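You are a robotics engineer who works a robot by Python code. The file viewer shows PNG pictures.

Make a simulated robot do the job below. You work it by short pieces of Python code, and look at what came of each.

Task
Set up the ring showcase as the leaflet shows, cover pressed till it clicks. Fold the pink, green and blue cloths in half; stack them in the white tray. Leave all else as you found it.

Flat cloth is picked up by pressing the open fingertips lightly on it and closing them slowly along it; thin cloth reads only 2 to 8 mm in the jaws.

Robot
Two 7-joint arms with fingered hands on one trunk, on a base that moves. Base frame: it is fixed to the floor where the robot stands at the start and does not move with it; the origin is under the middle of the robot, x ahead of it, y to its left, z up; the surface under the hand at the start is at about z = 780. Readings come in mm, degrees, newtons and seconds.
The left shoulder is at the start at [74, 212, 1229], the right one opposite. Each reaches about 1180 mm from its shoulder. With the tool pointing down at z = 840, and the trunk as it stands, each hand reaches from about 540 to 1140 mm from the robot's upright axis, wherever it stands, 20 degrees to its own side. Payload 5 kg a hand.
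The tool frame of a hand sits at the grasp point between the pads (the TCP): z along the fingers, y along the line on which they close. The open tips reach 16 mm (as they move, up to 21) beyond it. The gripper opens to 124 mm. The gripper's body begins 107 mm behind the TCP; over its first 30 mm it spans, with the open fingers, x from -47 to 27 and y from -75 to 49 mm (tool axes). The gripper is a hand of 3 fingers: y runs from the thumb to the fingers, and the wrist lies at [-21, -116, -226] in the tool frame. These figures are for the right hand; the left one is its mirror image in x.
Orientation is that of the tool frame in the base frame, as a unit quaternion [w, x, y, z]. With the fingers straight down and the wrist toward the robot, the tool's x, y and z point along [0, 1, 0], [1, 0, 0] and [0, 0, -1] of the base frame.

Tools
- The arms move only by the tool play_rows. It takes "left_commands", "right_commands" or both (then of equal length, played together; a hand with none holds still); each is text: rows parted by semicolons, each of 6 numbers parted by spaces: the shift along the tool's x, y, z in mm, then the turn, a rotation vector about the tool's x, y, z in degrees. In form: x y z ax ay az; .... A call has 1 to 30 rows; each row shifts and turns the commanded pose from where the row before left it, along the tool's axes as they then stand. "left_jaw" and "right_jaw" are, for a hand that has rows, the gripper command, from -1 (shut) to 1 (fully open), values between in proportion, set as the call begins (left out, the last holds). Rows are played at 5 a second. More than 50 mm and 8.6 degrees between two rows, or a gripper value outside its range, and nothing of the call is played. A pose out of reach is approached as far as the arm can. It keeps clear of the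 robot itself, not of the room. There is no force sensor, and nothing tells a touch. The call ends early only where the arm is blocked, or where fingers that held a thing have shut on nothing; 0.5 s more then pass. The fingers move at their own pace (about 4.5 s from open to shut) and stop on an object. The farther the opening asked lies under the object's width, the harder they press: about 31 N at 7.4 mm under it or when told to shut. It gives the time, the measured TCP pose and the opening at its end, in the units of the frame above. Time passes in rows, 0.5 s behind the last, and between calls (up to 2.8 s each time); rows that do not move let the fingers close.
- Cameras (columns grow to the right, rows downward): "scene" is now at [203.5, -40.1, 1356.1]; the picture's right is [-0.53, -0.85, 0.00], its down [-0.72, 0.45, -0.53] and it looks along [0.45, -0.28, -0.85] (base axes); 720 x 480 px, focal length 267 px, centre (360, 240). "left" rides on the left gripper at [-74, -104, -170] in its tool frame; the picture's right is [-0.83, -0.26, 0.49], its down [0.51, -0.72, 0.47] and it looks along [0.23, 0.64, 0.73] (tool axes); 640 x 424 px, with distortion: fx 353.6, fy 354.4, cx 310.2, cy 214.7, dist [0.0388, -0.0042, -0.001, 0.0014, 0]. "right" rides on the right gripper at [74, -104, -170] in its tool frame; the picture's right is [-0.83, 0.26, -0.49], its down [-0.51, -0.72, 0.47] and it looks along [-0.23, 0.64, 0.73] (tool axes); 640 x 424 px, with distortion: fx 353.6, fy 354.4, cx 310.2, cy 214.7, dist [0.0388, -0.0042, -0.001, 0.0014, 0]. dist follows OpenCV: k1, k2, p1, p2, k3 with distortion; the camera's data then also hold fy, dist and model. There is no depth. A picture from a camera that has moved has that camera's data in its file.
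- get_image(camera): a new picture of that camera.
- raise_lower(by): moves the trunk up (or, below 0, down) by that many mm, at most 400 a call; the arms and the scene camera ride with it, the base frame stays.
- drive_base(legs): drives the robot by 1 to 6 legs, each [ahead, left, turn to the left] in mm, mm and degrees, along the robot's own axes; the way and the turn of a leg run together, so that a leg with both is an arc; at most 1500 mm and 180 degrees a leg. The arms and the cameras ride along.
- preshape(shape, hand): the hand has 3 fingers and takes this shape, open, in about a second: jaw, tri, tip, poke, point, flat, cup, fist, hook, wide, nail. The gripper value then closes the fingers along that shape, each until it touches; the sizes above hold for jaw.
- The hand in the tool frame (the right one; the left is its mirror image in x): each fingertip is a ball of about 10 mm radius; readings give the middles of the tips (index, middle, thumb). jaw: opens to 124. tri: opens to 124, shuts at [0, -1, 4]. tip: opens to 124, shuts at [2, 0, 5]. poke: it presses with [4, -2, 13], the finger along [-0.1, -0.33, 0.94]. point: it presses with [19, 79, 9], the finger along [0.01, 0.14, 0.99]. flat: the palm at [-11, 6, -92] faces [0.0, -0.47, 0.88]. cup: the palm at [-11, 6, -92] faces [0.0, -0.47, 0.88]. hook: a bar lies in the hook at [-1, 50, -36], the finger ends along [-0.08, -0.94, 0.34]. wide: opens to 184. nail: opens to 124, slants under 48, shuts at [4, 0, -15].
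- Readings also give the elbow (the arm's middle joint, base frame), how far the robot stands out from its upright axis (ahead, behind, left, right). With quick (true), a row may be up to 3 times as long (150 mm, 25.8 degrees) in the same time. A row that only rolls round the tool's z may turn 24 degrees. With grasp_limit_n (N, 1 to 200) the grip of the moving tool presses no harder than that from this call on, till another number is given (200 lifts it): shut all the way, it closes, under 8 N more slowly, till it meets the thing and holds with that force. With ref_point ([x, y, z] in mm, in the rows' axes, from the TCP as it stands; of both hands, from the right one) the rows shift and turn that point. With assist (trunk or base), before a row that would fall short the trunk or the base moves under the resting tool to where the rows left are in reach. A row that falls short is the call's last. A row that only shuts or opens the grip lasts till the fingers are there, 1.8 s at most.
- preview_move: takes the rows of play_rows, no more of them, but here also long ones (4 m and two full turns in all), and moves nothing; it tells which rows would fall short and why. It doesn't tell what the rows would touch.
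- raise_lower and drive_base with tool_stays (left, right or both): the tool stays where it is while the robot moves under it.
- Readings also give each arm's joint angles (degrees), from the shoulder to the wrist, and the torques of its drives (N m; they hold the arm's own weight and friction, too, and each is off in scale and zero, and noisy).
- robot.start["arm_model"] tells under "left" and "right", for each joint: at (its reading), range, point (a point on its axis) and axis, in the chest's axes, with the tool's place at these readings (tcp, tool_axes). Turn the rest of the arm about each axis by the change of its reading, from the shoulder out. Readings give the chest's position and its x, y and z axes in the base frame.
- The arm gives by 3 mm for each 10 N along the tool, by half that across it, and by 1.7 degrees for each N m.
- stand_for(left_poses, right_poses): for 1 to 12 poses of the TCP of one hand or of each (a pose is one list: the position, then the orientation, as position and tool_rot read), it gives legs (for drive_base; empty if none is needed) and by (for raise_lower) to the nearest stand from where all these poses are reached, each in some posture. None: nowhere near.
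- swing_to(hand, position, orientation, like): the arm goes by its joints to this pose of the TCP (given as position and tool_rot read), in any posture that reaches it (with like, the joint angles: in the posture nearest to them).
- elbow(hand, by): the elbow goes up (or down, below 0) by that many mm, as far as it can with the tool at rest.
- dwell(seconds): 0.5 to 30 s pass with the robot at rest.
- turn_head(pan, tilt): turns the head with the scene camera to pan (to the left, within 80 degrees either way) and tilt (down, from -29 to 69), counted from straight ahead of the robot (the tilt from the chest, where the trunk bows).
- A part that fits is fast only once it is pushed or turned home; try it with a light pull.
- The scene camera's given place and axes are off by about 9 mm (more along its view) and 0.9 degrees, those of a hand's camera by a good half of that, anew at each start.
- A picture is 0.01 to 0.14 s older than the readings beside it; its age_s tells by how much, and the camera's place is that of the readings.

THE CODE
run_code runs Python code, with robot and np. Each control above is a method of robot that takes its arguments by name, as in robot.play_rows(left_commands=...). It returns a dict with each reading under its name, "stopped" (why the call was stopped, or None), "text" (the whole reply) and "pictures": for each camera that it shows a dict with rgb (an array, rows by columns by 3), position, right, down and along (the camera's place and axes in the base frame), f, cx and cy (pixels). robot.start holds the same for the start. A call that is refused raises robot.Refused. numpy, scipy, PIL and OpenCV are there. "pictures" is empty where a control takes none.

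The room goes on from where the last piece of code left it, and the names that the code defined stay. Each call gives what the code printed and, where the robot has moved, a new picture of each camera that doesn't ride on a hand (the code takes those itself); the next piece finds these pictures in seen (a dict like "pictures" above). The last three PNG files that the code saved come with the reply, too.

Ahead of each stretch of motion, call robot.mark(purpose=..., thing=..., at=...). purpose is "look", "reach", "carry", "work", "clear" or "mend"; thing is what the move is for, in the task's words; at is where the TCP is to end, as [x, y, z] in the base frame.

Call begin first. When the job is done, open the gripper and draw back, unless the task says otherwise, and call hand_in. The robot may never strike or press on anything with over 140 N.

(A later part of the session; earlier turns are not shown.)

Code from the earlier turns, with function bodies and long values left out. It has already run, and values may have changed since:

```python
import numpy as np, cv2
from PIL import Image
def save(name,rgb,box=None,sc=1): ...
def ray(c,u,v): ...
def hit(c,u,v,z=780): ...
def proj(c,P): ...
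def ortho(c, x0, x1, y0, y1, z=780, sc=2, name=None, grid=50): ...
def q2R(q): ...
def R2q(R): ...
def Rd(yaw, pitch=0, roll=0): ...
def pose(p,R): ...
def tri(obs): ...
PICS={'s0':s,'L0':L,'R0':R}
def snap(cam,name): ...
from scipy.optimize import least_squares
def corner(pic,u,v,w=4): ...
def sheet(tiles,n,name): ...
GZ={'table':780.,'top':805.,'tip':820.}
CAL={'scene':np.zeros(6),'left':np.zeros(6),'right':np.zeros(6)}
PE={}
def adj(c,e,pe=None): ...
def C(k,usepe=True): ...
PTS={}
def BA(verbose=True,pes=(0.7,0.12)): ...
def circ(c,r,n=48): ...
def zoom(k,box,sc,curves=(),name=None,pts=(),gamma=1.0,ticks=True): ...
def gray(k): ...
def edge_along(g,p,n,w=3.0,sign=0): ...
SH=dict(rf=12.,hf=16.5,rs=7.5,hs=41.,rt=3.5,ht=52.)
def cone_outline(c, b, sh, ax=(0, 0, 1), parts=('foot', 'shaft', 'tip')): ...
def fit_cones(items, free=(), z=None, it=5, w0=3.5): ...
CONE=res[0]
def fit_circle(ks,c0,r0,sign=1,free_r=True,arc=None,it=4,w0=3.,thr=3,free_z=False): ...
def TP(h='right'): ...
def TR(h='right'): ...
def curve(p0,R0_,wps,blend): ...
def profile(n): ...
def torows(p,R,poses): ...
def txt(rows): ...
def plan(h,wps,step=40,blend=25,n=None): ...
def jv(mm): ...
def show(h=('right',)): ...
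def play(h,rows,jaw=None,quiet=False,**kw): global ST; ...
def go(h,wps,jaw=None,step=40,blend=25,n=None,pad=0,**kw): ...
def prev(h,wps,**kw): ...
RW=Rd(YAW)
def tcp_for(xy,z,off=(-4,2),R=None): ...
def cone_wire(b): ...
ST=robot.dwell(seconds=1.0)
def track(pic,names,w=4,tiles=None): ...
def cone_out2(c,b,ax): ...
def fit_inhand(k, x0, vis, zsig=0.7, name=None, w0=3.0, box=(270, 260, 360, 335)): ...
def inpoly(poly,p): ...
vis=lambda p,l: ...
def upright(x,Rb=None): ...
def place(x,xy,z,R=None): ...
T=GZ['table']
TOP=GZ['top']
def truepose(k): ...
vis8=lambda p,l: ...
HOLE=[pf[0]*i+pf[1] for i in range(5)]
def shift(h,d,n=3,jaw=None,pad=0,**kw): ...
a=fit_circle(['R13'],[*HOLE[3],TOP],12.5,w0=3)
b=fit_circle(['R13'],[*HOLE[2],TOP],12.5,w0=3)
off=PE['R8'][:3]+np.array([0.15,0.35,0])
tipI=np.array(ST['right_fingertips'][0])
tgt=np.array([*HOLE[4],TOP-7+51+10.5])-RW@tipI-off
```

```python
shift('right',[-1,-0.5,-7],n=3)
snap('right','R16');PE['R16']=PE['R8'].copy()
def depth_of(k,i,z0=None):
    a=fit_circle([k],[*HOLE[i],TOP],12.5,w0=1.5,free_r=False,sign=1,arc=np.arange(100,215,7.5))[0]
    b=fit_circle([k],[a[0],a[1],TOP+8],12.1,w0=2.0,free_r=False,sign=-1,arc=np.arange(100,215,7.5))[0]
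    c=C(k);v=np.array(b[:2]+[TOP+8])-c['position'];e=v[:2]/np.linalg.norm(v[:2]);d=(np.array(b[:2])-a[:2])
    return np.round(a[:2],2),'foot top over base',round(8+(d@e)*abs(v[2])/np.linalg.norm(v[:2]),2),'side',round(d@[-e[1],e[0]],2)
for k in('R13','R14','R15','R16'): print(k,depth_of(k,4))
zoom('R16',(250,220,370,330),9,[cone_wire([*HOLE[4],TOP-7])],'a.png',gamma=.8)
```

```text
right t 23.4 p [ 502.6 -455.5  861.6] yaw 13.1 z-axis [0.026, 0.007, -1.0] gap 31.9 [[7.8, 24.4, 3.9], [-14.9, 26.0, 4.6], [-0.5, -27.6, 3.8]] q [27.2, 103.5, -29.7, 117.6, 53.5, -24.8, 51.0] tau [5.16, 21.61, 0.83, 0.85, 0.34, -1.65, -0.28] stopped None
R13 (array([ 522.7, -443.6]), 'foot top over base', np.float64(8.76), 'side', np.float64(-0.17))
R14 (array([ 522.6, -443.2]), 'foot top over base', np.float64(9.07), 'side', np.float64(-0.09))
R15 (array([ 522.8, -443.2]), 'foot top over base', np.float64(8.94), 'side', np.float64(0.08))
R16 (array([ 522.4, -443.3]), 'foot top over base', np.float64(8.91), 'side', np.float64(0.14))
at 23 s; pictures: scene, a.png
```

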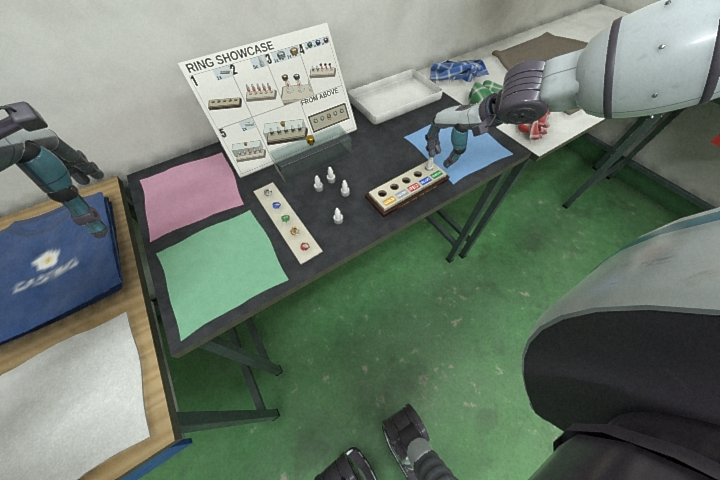

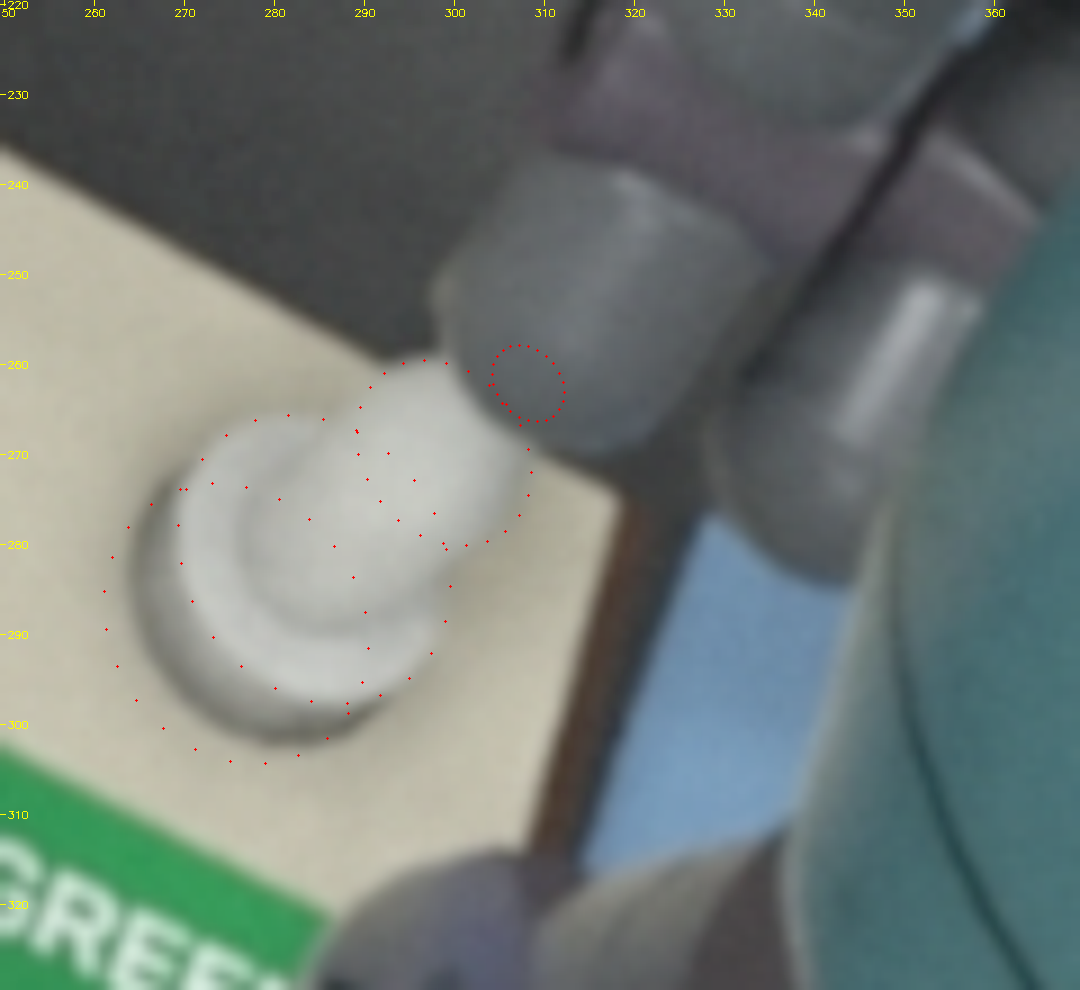

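```python
robot.mark(purpose='clear',thing='first cone',at=(TP()+[0,0,15]).tolist())
shift('right',[0,0,28],n=3)
snap('right','R17');PE['R17']=PE['R8'].copy()
print(depth_of('R17',4))
for k,i in(('R8',3),('R8',2),('R8',1),('R1',2),('R1',3),('R1',0),('R17',3)):
    a=fit_circle([k],[*HOLE[i],TOP],12.5,w0=1.5,sign=1)[0];c=C(k);v=np.array([a[0],a[1],TOP])-c['position'];az=np.degrees(np.arctan2(v[1],v[0]));e=v[:2]/np.linalg.norm(v[:2])
    b=fit_circle([k],[a[0],a[1],TOP-9.5],a[2],w0=1.5,free_r=False,sign=1,arc=az+np.arange(-45,46,7.5))[0];d=np.array(b[:2])-a[:2]
    print(k,i,'r',a[2],'depth',round(9.5+(d@e)*abs(v[2])/np.linalg.norm(v[:2]),2),'angle',round(np.degrees(np.arctan2(np.linalg.norm(v[:2]),-v[2]))))
# rectify the leaflet
o=PTS['leafBL'];ex=PTS['leafBR']-o;Wd=np.linalg.norm(ex);ex/=Wd;ey=PTS['faTR']-PTS['faBR'];ey-=ex*(ey@ex);ey/=np.linalg.norm(ey);print(Wd,ey)
def leaf(k,a0,a1,b0,b1,sc):
    A,B=np.meshgrid(np.arange(a0,a1,1/sc),np.arange(b1,b0,-1/sc));P=o+A.reshape(-1,1)*ex+B.reshape(-1,1)*ey
    uv=proj(C(k),P).reshape(A.shape+(2,)).astype(np.float32);return cv2.remap(np.asarray(PICS[k]['rgb']).astype(np.uint8),uv[...,0],uv[...,1],cv2.INTER_CUBIC)
Image.fromarray(leaf('R2',90,420,0,220,4.5)).save('a.png')
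Image.fromarray(leaf('L0',0,260,0,300,4)).save('b.png')
save('r.png',PICS['R17']['rgb'],None,2)
```

```text
right t 24.6 p [ 501.1 -456.6  875. ] yaw 13.0 z-axis [-0.001, -0.002, -1.0] gap 32.8 [[8.8, 26.0, 5.2], [-14.9, 26.0, 4.6], [-0.5, -27.6, 3.8]] q [26.4, 106.0, -28.1, 118.3, 58.2, -25.5, 48.7] tau [17.87, 30.21, 18.41, -0.8, -0.39, 1.03, 0.32] stopped None
(array([ 522.5, -443.3]), 'foot top over base', np.float64(9.14), 'side', np.float64(-0.13))
R8 3 r 12.49 depth 9.34 angle 35
R8 2 r 12.5 depth 9.36 angle 33
R8 1 r 12.54 depth 9.3 angle 34
R1 2 r 12.42 depth 9.38 angle 15
R1 3 r 12.41 depth 9.37 angle 19
R1 0 r 12.45 depth 9.35 angle 15
R17 3 r 12.38 depth 9.32 angle 28
418.20899129526634 [0.5 0.1 0.9]
at 25 s; pictures: scene, a.png, b.png, r.png
```

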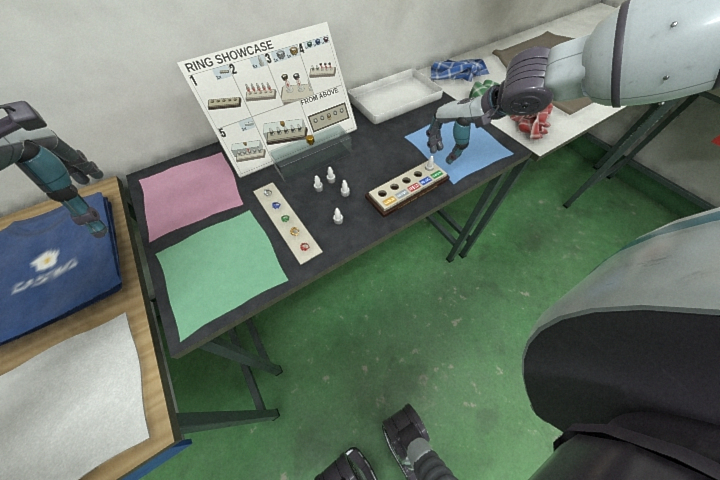

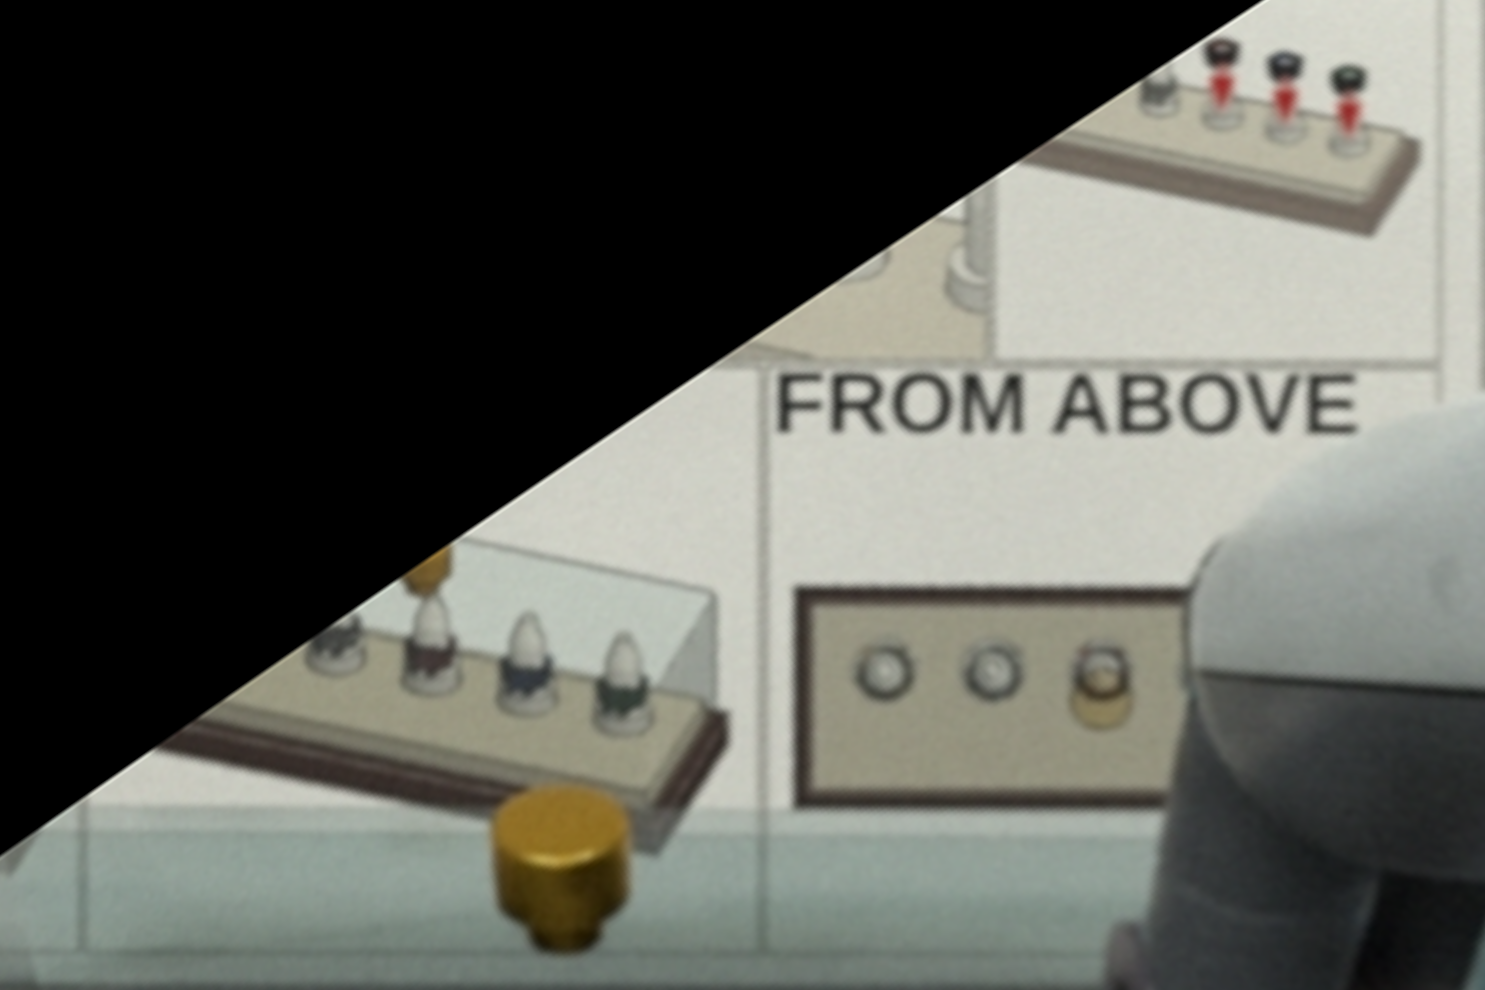

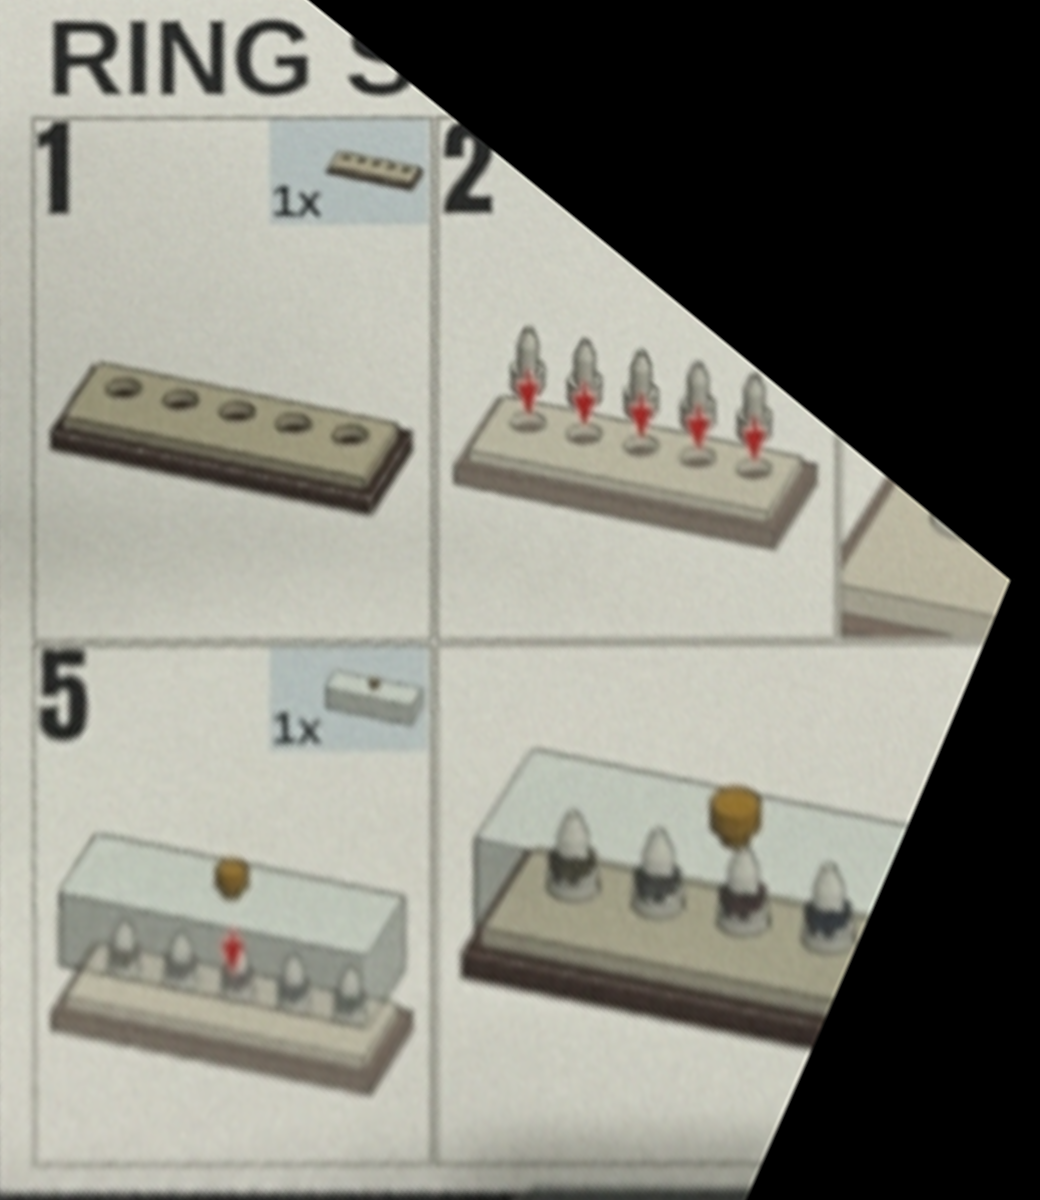

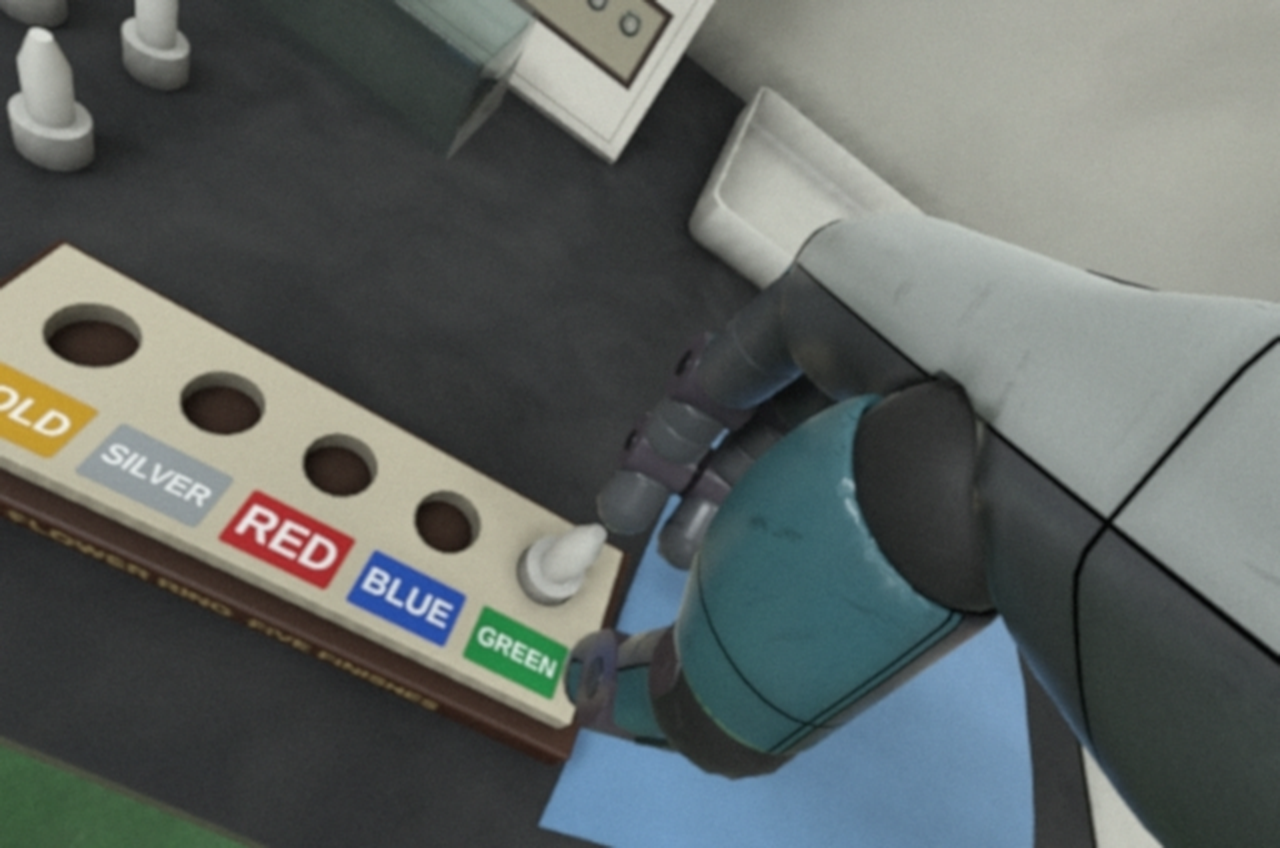

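```python
def pose_by_holes(k,idx,pe0=None):
    # fits the picture's pose error from empty holes
    PE[k]=(PE.get(k,np.zeros(6)) if pe0 is None else pe0).copy();ob=[]
    for i in idx:
        a=fit_circle([k],[*HOLE[i],TOP],12.45,w0=3.0,sign=1)[0];a=fit_circle([k],[a[0],a[1],TOP],12.45,w0=1.5,sign=1)[0]
        ob.append((i,proj(C(k),circ([a[0],a[1],TOP],a[2],4))))
    p0=PE[k].copy()
    f=lambda e:np.concatenate([(proj(adj(PICS[k],CAL['right'],e),circ([*HOLE[i],TOP],12.45,4))-uv).ravel()/.25 for i,uv in ob]+[(e-p0)/np.array([2,2,1,.15,.15,.15])])
    so=least_squares(f,p0);PE[k]=so.x;return np.round(so.x,2).tolist(),round(np.std(so.fun)*.25,2)
for k in('R13','R14','R17'): print(k,pose_by_holes(k,[1,2,3]))
# shape from standing cones, each picture with its own place
items=[('A',['R2'],CONE['A']),('B',['R2'],CONE['B']),('A1',['R1'],CONE['A']),('B1',['R1'],CONE['B']),('C1',['R1'],CONE['C']),('C17',['R17'],CONE['C'])]
r=fit_cones(items,free=('rf','hf','rs','hs','rt','ht'),it=6);print(r)
SH.update({k:float(v) for k,v in r[1].items()})
def seated(k,i,z0=-8,vis=lambda p,l:True):
    c=C(k);g=gray(k);x=np.array([*HOLE[i],TOP+z0])
    for j in range(4):
        uv,n,lab,P=cone_outline(c,x,SH)
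        e=[edge_along(g,p,nn,2.5 if j<2 else 1.5,-1 if l=='topfront' else 0) for p,nn,l in zip(uv,n,lab)]
        ok=np.array([a is not None and b>3 and l in('topfront','tip','taper','shaft') and vis(p,l) for (a,b),p,l in zip(e,uv,lab)]);E=uv+n*np.array([a or 0 for a,b in e])[:,None]
        so=least_squares(lambda x:np.r_[(((cone_outline(c,x,SH)[0]-E)*n).sum(1))[ok]/.3,(x[:2]-HOLE[i])/.25],x,loss='soft_l1');x=so.x
    return np.round(x-[*HOLE[i],TOP],2).tolist(),int(ok.sum())
for k in('R13','R14','R17'): print(k,seated(k,4,vis=lambda p,l:l=='topfront' and p[0]<282),seated(k,4))
```

```text
R13 ([-0.44, -0.23, -0.79, -0.05, -0.03, -0.04], np.float64(0.05))
R14 ([-0.65, -0.66, -0.31, 0.07, -0.01, -0.18], np.float64(0.05))
R17 ([-0.68, -0.5, 0.07, 0.07, -0.01, -0.15], np.float64(0.05))
({'A': array([ 589.8, -121.3]), 'B': array([ 608.8, -165.9]), 'A1': array([ 589.8, -120.3]), 'B1': array([ 608.7, -164.9]), 'C1': array([ 543.9, -186.3]), 'C17': array([ 543.9, -186.1])}, {'rf': np.float64(12.25), 'hf': np.float64(15.27), 'rs': np.float64(7.47), 'hs': np.float64(37.16), 'rt': np.float64(3.15), 'ht': np.float64(49.94)}, 0.28, 352)
R13 ([0.01, 0.01, -7.02], 7) ([-0.01, 0.08, -6.82], 18)
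R14 ([0.0, 0.03, -6.63], 9) ([0.17, 0.06, -6.88], 22)
R17 ([0.02, 0.05, -6.44], 10) ([0.56, 0.18, -7.49], 24)
at 25 s; pictures: none, as the robot has not moved
```

```python
def toolhit(k,u,v,x):
    c=C(k,False);d=c['tR'].T@ray(c,u,v);o=c['tR'].T@(c['position']-c['tp']);return o+d*(x-o[0])/d[0]
for n,(u,v,x) in dict(DIP=(315,218,19),PIP=(345,180,19),MCP=(398,140,22),thumbIP=(296,342,11),thumbMP=(331,336,12),thumbback=(292,368,9),thumbback2=(365,393,3)).items(): print(n,toolhit('R3',u,v,x))
CH=2.4
r=fit_cones([('A',['R1','R2'],CONE['A']),('B',['R1','R2'],CONE['B']),('C',['R1','R17'],CONE['C'])],z=T+CH);print(r)
for dz in(0,1.2,3.6): print(dz,fit_cones([('A',['R1','R2'],CONE['A']),('B',['R1','R2'],CONE['B']),('C',['R1','R17'],CONE['C'])],z=T+dz)[2:])
CONE.update(r[0])
snap('scene','s6');CONE['E']=hit(C('s0'),220+711/6-.4,160+627/6-.4,GZ['tip'])[:2]
zoom('s6',(240,140,460,270),6,[cone_wire([*CONE[n],T+CH])[::3] for n in 'ABCE'],'a.png')
```

```text
DIP [19.  44.3 -3.2]
PIP [ 19.   56.7 -33.7]
MCP [ 22.   36.2 -88.7]
thumbIP [ 11.  -39.5 -15.2]
thumbMP [ 12.  -45.4 -51.1]
thumbback [  9.  -51.  -14.9]
thumbback2 [  3.  -64.8 -66.7]
({'A': array([ 588.7, -122.1]), 'B': array([ 607.4, -166.3]), 'C': array([ 542.8, -187.7])}, {}, 0.4, 351)
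0 (0.46, 350)
1.2 (0.39, 350)
3.6 (0.46, 349)
at 25 s; pictures: a.png
```

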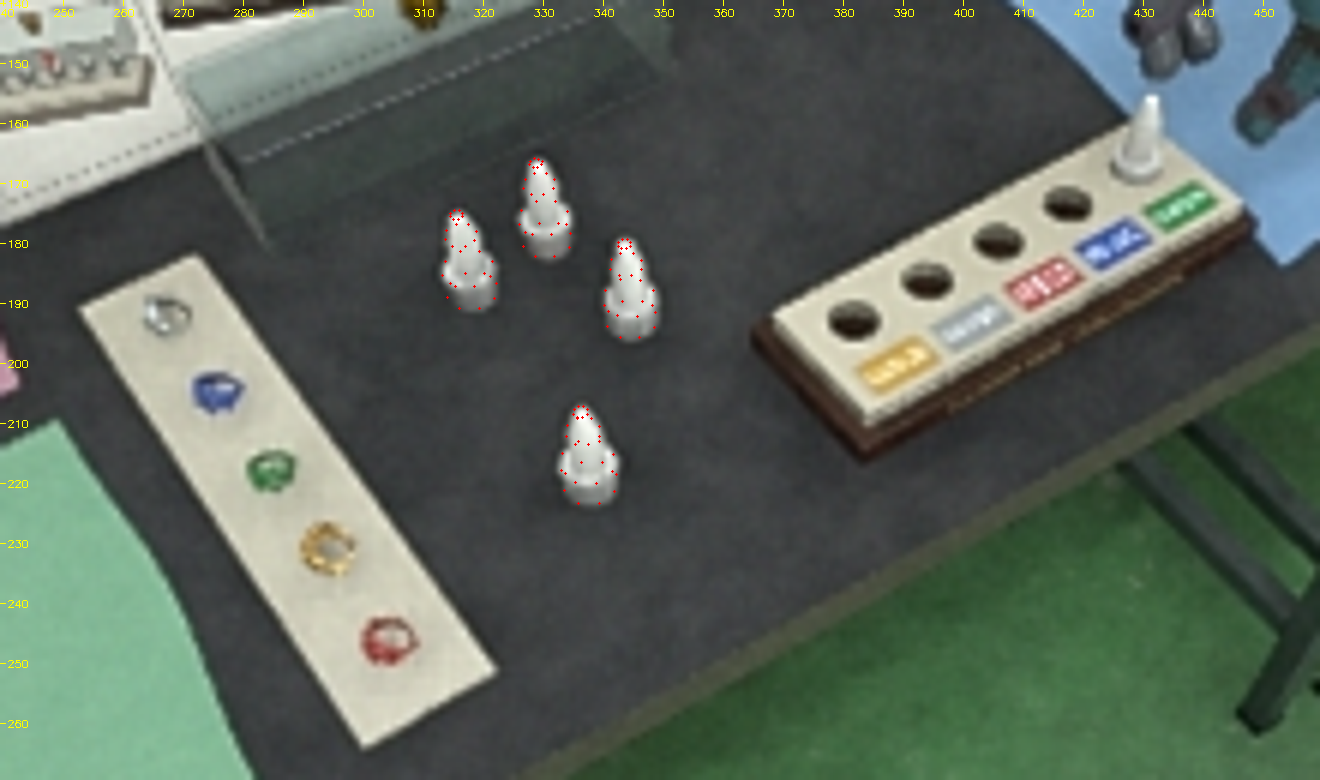

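```python
XG=np.array([-3.0,-1.0,32.6,np.tan(np.radians(-3)),np.tan(np.radians(4.5))])   # wanted pose of a cone in the hand (visible underside, tilt)
RG=upright(XG)
def shaft_at(x,h): 
    a=np.array([x[3],x[4],-1.]);return x[:3]+a/np.linalg.norm(a)*h
print(shaft_at(XG,28.5))
robot.mark(purpose='reach',thing='second cone',at=place(XG,CONE['B'],T+CH)[0].tolist())
pB=place(XG,CONE['B'],T+CH+40)
go('right',[(TP()+[0,25,8],RW),(pB[0]+[-5,-15,22],RG),pB],jaw=31,step=45,blend=30)
snap('right','R18')
r=fit_cones([('B',['R18'],CONE['B'])],z=T+CH);print(r,CONE['B'])
zoom('R18',(100,130,400,400),4,[cone_wire([*r[0]['B'],T+CH])],'a.png',gamma=.8)
```

```text
[-4.5  1.2  4.2]
right t 27.6 p [ 605.  -161.7  854.3] yaw 13.1 z-axis [0.086, -0.033, -0.996] gap 31.9 [[9.6, 25.5, 5.3], [-14.9, 26.0, 4.6], [-0.5, -27.6, 3.8]] q [57.1, 45.4, -31.1, 114.8, 28.6, -79.1, 37.2] tau [29.7, 13.53, 16.72, 6.85, -1.05, 1.21, 0.39] stopped None
({'B': array([ 607. , -165.3])}, {}, 0.34, 51) [ 607.4 -166.3]
at 28 s; pictures: scene, a.png
```

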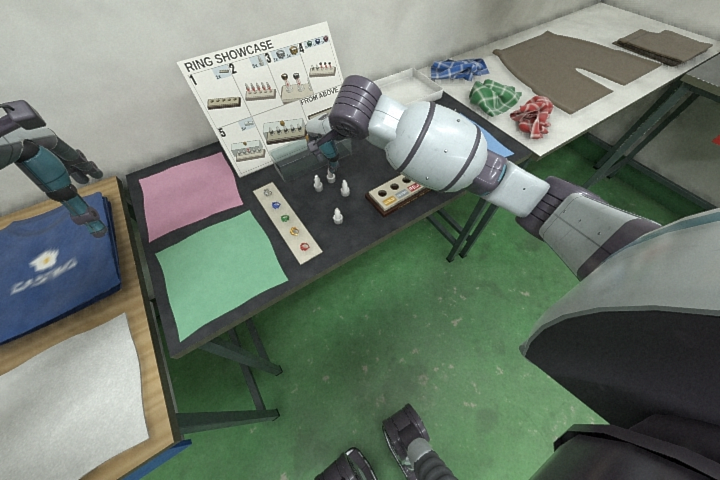

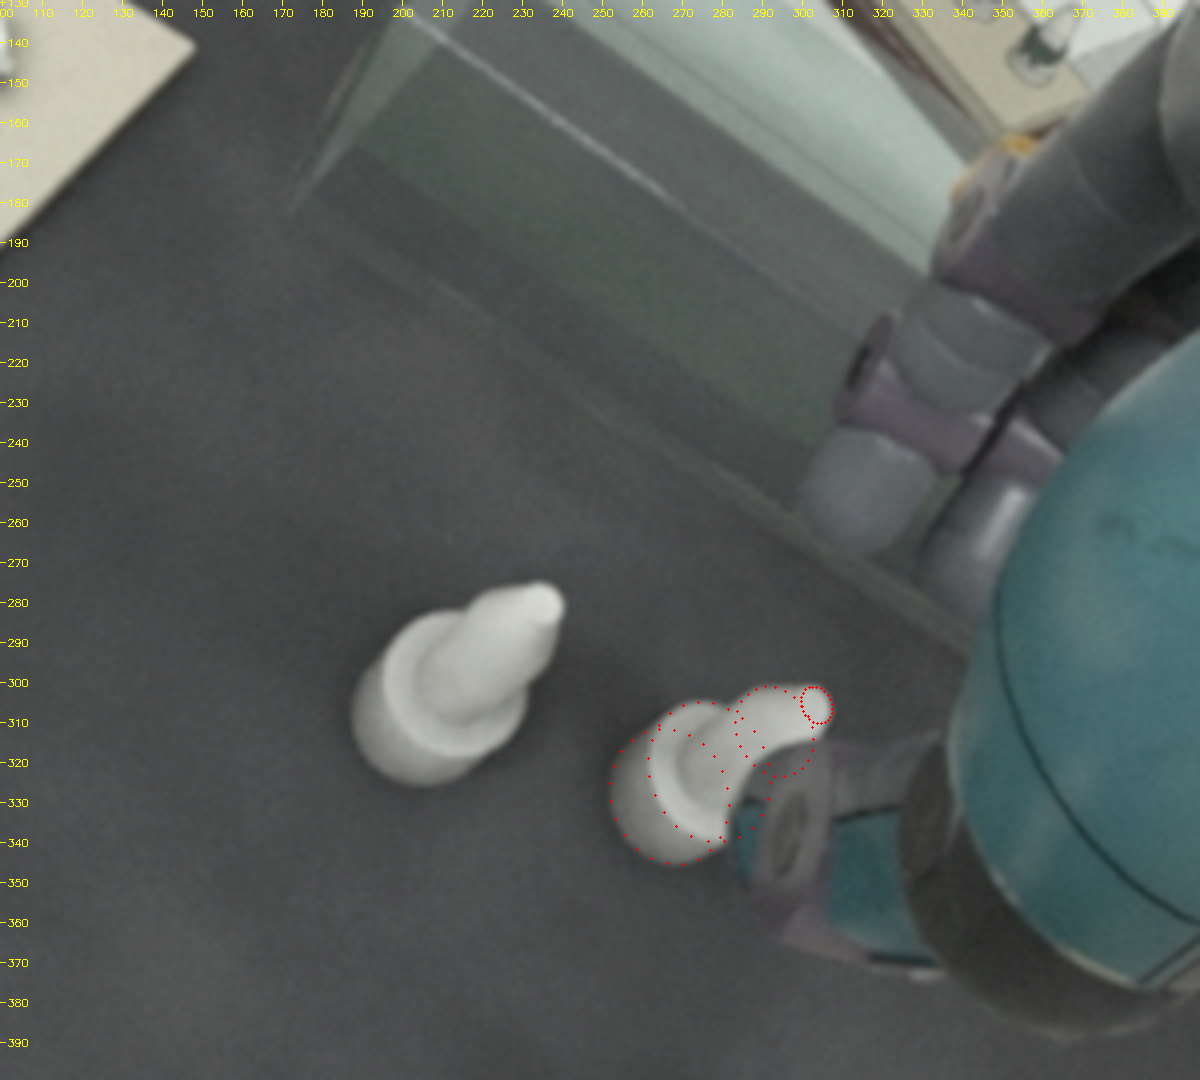

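```python
CONE['B']=r[0]['B']
go('right',[place(XG,CONE['B'],T+CH)],step=15)
snap('right','R19')
r=fit_cones([('B',['R19'],CONE['B'])],z=T+CH);print(r)
b0=TR().T@(np.array([*r[0]['B'],T+CH])-TP());print(b0)
play('right',[np.zeros(6)],jaw=0,grasp_limit_n=8)
snap('right','R20')
V1=[(265,285),(294,285),(299,295),(294,301),(288,310),(286.5,321),(270,330)]
x=fit_inhand('R20',[b0[0],b0[1],b0[2]-.7,XG[3],XG[4]],vis,zsig=0.05,name='a.png')
```

```text
right t 28.5 p [ 603.4 -161.3  813.2] yaw 13.7 z-axis [0.086, -0.032, -0.996] gap 31.9 [[9.6, 25.5, 5.3], [-14.9, 26.0, 4.6], [-0.5, -27.6, 3.8]] q [54.1, 44.9, -31.8, 113.0, 26.2, -74.8, 37.0] tau [29.2, 14.24, 16.92, 7.64, -0.99, 1.27, 0.41] stopped None
({'B': array([ 606.1, -165.6])}, {}, 0.47, 45)
[-3.1 -0.9 32.7]
right t 30.4 p [ 603.3 -161.5  813.3] yaw 13.5 z-axis [0.086, -0.033, -0.996] gap 3.9 [[8.6, 7.5, 3.8], [-15.8, 11.5, 6.0], [1.5, -12.7, 3.2]] q [54.0, 44.9, -31.8, 113.0, 26.2, -74.8, 37.0] tau [29.59, 13.38, 16.81, 7.39, -0.97, 1.16, 0.36] stopped None
in hand [-2.59, -0.63, 31.99] tilt deg [-2.8  1.1] sd [0.09, 0.16, 0.05] [0.2 0.3] n 22 res 0.4 [np.str_('bot'), np.str_('shaft'), np.str_('side'), np.str_('taper'), np.str_('tip'), np.str_('tipfront'), np.str_('topfront')]
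at 30 s; pictures: scene, a.png
```

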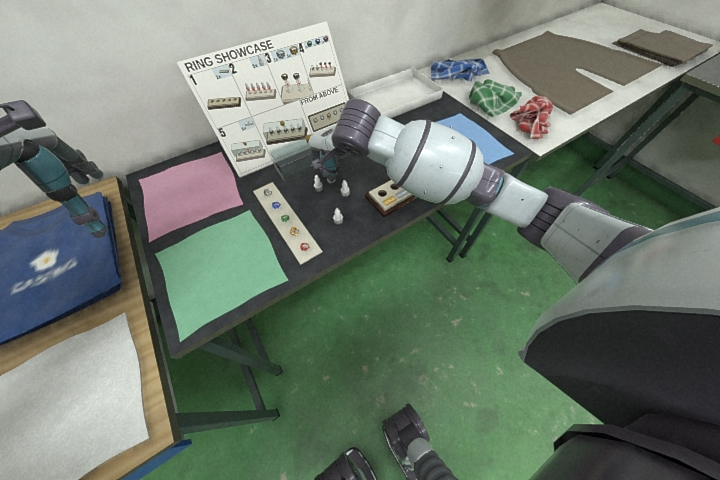

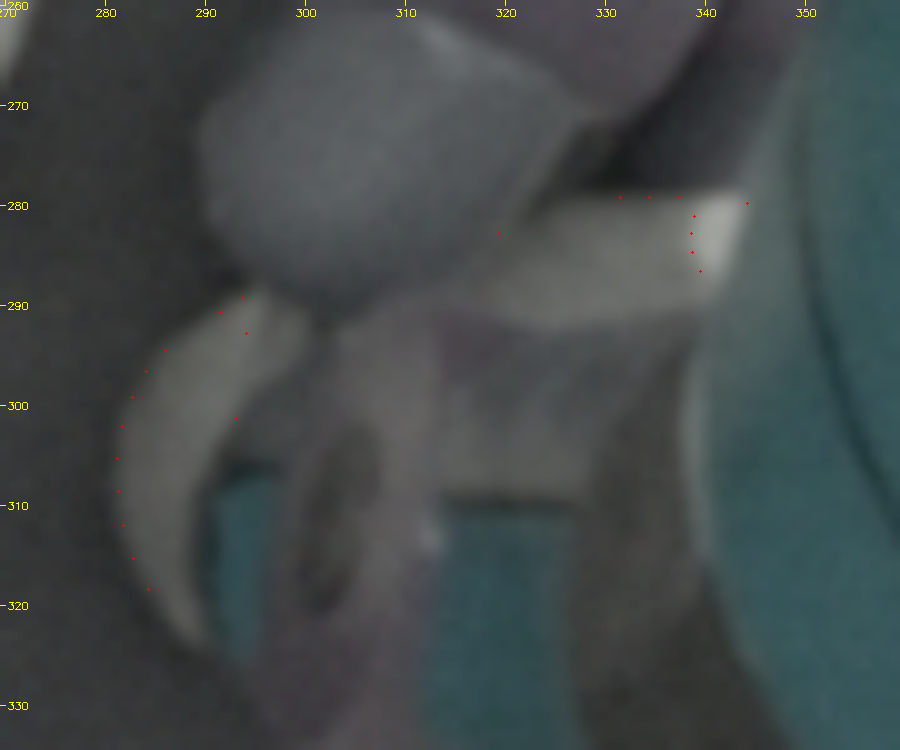

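```python
up=PICS['R19']['tR'].T@[0,0,1];t0=-up[:2]/up[2];print('true tilt',np.degrees(np.arctan(t0)))
xa=fit_inhand('R19',[*b0,*t0],vis,zsig=0.05)
xb=fit_inhand('R19',[*b0,*t0],lambda p,l:p[1]<316,zsig=0.05,name='b.png')
a=zoom('R19',(270,260,360,335),9,gamma=.7);b=zoom('R20',(270,260,360,335),9,gamma=.7)
sheet([a,b],2,'a.png')
```

```text
true tilt [-3.   4.4]
in hand [-3.45, -0.92, 32.69] tilt deg [-1.9  4. ] sd [0.09, 0.18, 0.05] [0.2 0.3] n 27 res 0.21 [np.str_('bot'), np.str_('shaft'), np.str_('side'), np.str_('taper'), np.str_('tip'), np.str_('tipfront'), np.str_('topfront')]
in hand [-3.42, -0.83, 32.71] tilt deg [-1.8  4. ] sd [0.09, 0.14, 0.05] [0.2 0.2] n 46 res 0.3 [np.str_('bot'), np.str_('shaft'), np.str_('side'), np.str_('taper'), np.str_('tip'), np.str_('tipfront'), np.str_('topback'), np.str_('topfront')]
at 30 s; pictures: b.png, a.png
```

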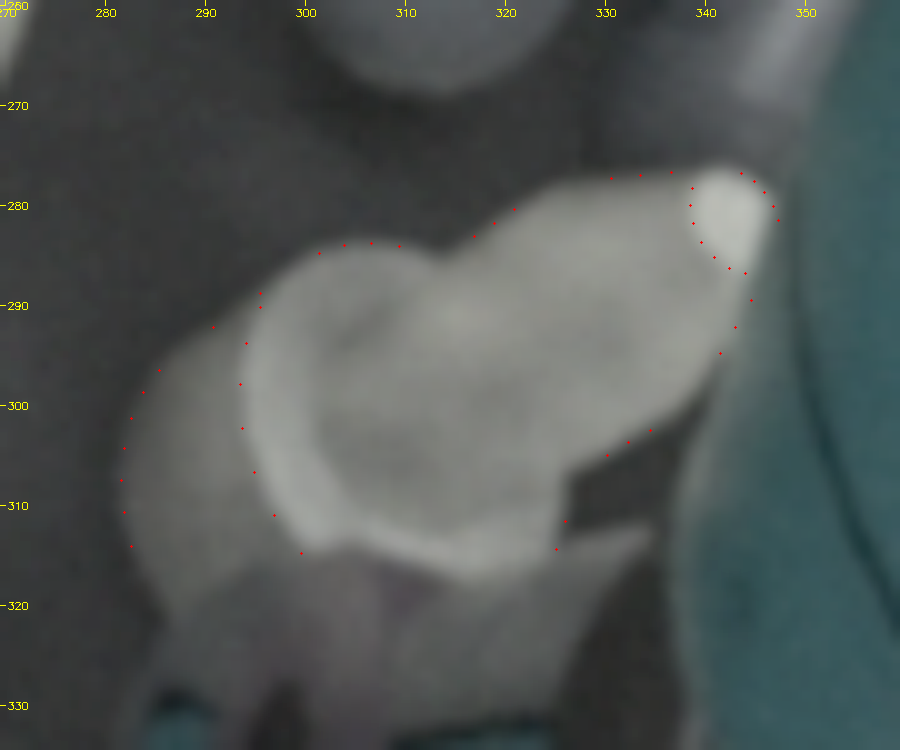

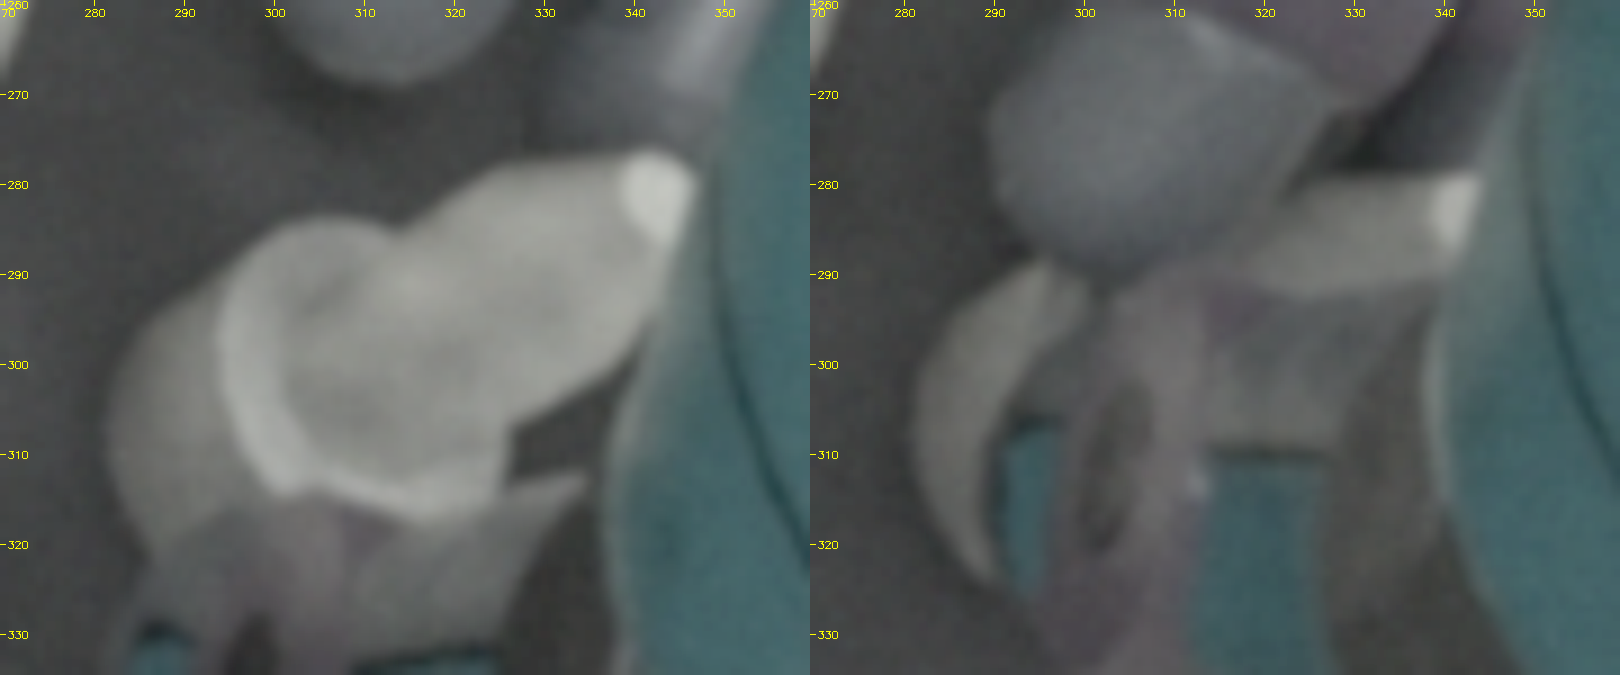

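```python
BIAS=np.array([0.35,0,0,np.radians(-1.1),np.radians(0.4)])
x=x+BIAS
def carry_cone(x,i,lift=55):
    pe=PE['R8'][:3];xy=HOLE[i]-pe[:2]
    go('right',[(TP()+[0,0,lift],TR()),place(x,xy,TOP+36),place(x,xy,TOP+9)],step=36)
robot.mark(purpose='carry',thing='second cone to the BLUE hole',at=place(x,HOLE[3],TOP-6)[0].tolist())
carry_cone(x,3)
snap('right','R21')
print(pose_by_holes('R21',[0,1,2],PE['R8']))
V3=[(270,299),(284,298),(288,303),(287,310),(290,323),(270,335)]
x2=fit_inhand('R21',x-BIAS,vis8,zsig=0.05,name='b.png')+BIAS
tp,tR=truepose('R21')
for xx in (x,x2): print('foot',tp+tR@xx[:3]-[*HOLE[3],TOP],'axis',np.degrees(tR@np.array([xx[3],xx[4],-1]))[:2])
zoom('R21',(200,240,370,370),8,[circ([*h,TOP],12.45) for h in HOLE[:4]],'a.png',gamma=.8)
```

```text
right t 33.5 p [ 513.7 -397.4  844.7] yaw 13.4 z-axis [0.045, -0.056, -0.997] gap 4.8 [[8.6, 7.5, 3.8], [-16.1, 12.6, 4.7], [-0.4, -13.3, 3.0]] q [15.4, 87.3, -7.4, 121.3, 46.0, -45.6, 46.2] tau [18.88, 28.22, 20.1, 2.89, -0.9, 0.85, 0.4] stopped None
([-0.57, -0.15, -0.87, -0.01, 0.0, -0.08], np.float64(0.07))
in hand [-2.93, -0.47, 31.99] tilt deg [-1.7  1.7] sd [0.17, 0.21, 0.05] [0.3 0.3] n 21 res 0.39 [np.str_('bot'), np.str_('taper'), np.str_('tip'), np.str_('tipfront'), np.str_('topfront')]
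foot [ 1.1 -0.1  7.3] axis [-0.2 -0.2]
foot [ 1.3 -0.4  7.3] axis [0.1 0.9]
at 34 s; pictures: scene, b.png, a.png
```

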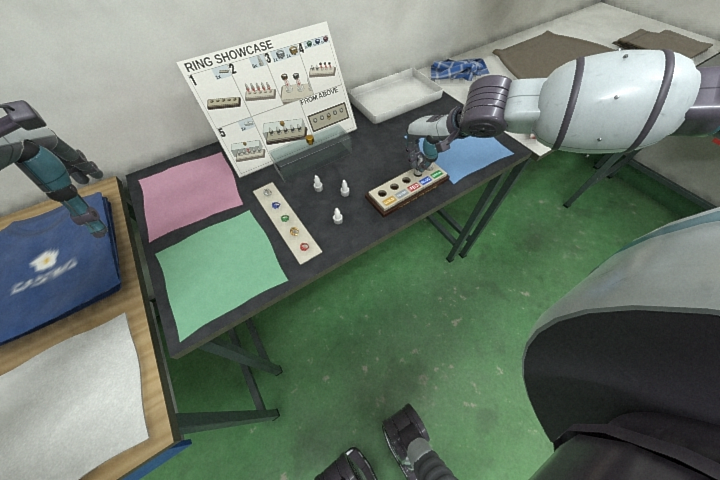

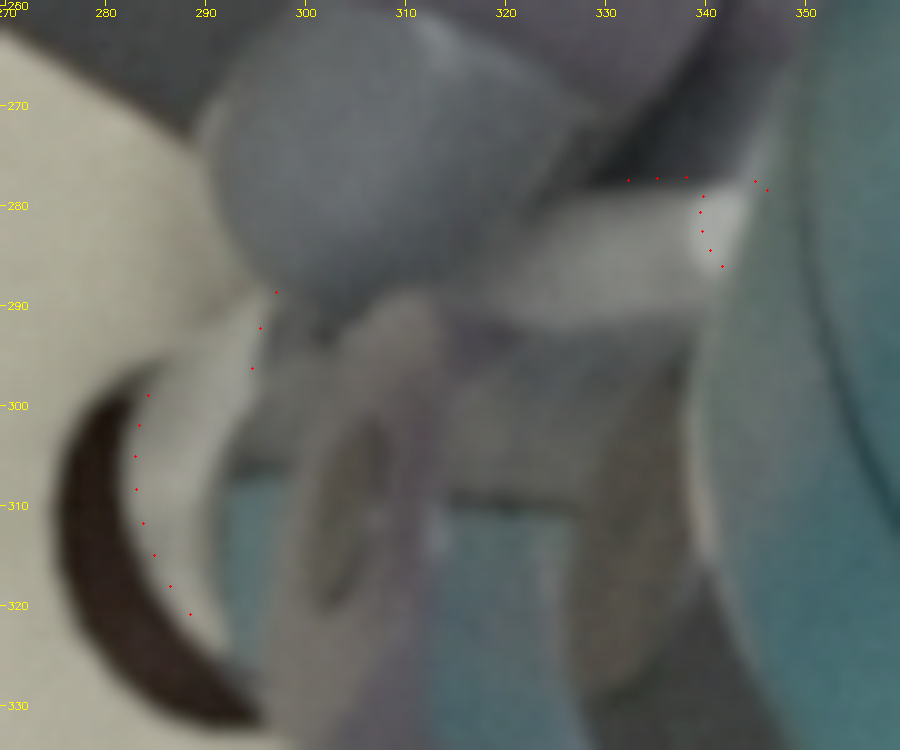

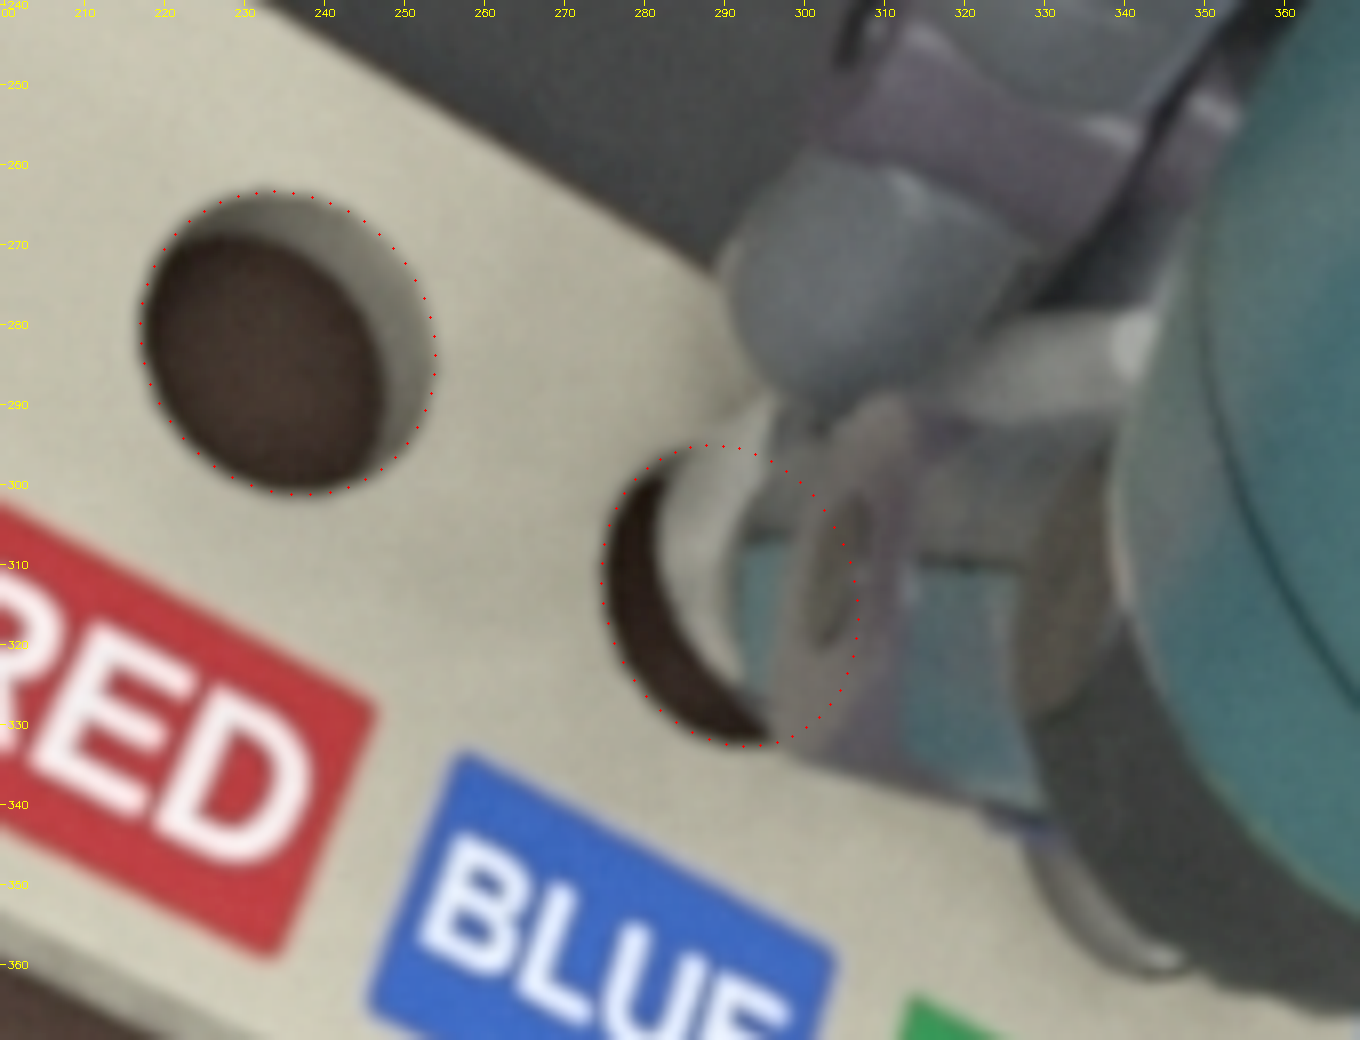

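```python
def insert(d,hgt,over=1.5):
    p=TP();z0=p[2]
    go('right',[(p+[-d[0],-d[1],-min(3,hgt-3.5)],TR()),(p+[-d[0],-d[1],-(hgt+6.9+over)],TR())],n=5,blend=1.5)
    print('went down',round(z0-TP()[2],1),'expected to floor',round(hgt+6.9,1))
insert((1.2,-0.25),7.3)
snap('right','R22');print(pose_by_holes('R22',[0,1,2],PE['R21']))
zoom('R22',(255,255,355,345),8,[circ([*HOLE[3],TOP],12.5),cone_wire([*HOLE[3],TOP-6.9])],'a.png',gamma=.8)
```

```text
right t 35.0 p [ 512.5 -396.6  830.3] yaw 13.4 z-axis [0.047, -0.057, -0.997] gap 4.8 [[8.6, 7.5, 3.8], [-15.5, 12.1, 4.8], [-0.4, -13.3, 3.0]] q [16.4, 84.3, -8.5, 120.7, 44.4, -46.6, 44.7] tau [16.33, 27.08, 18.1, 3.19, -0.64, 0.87, 0.43] stopped None
went down 14.4 expected to floor 14.2
([-0.63, 0.34, -0.41, -0.04, 0.03, -0.05], np.float64(0.08))
at 35 s; pictures: scene, a.png
```

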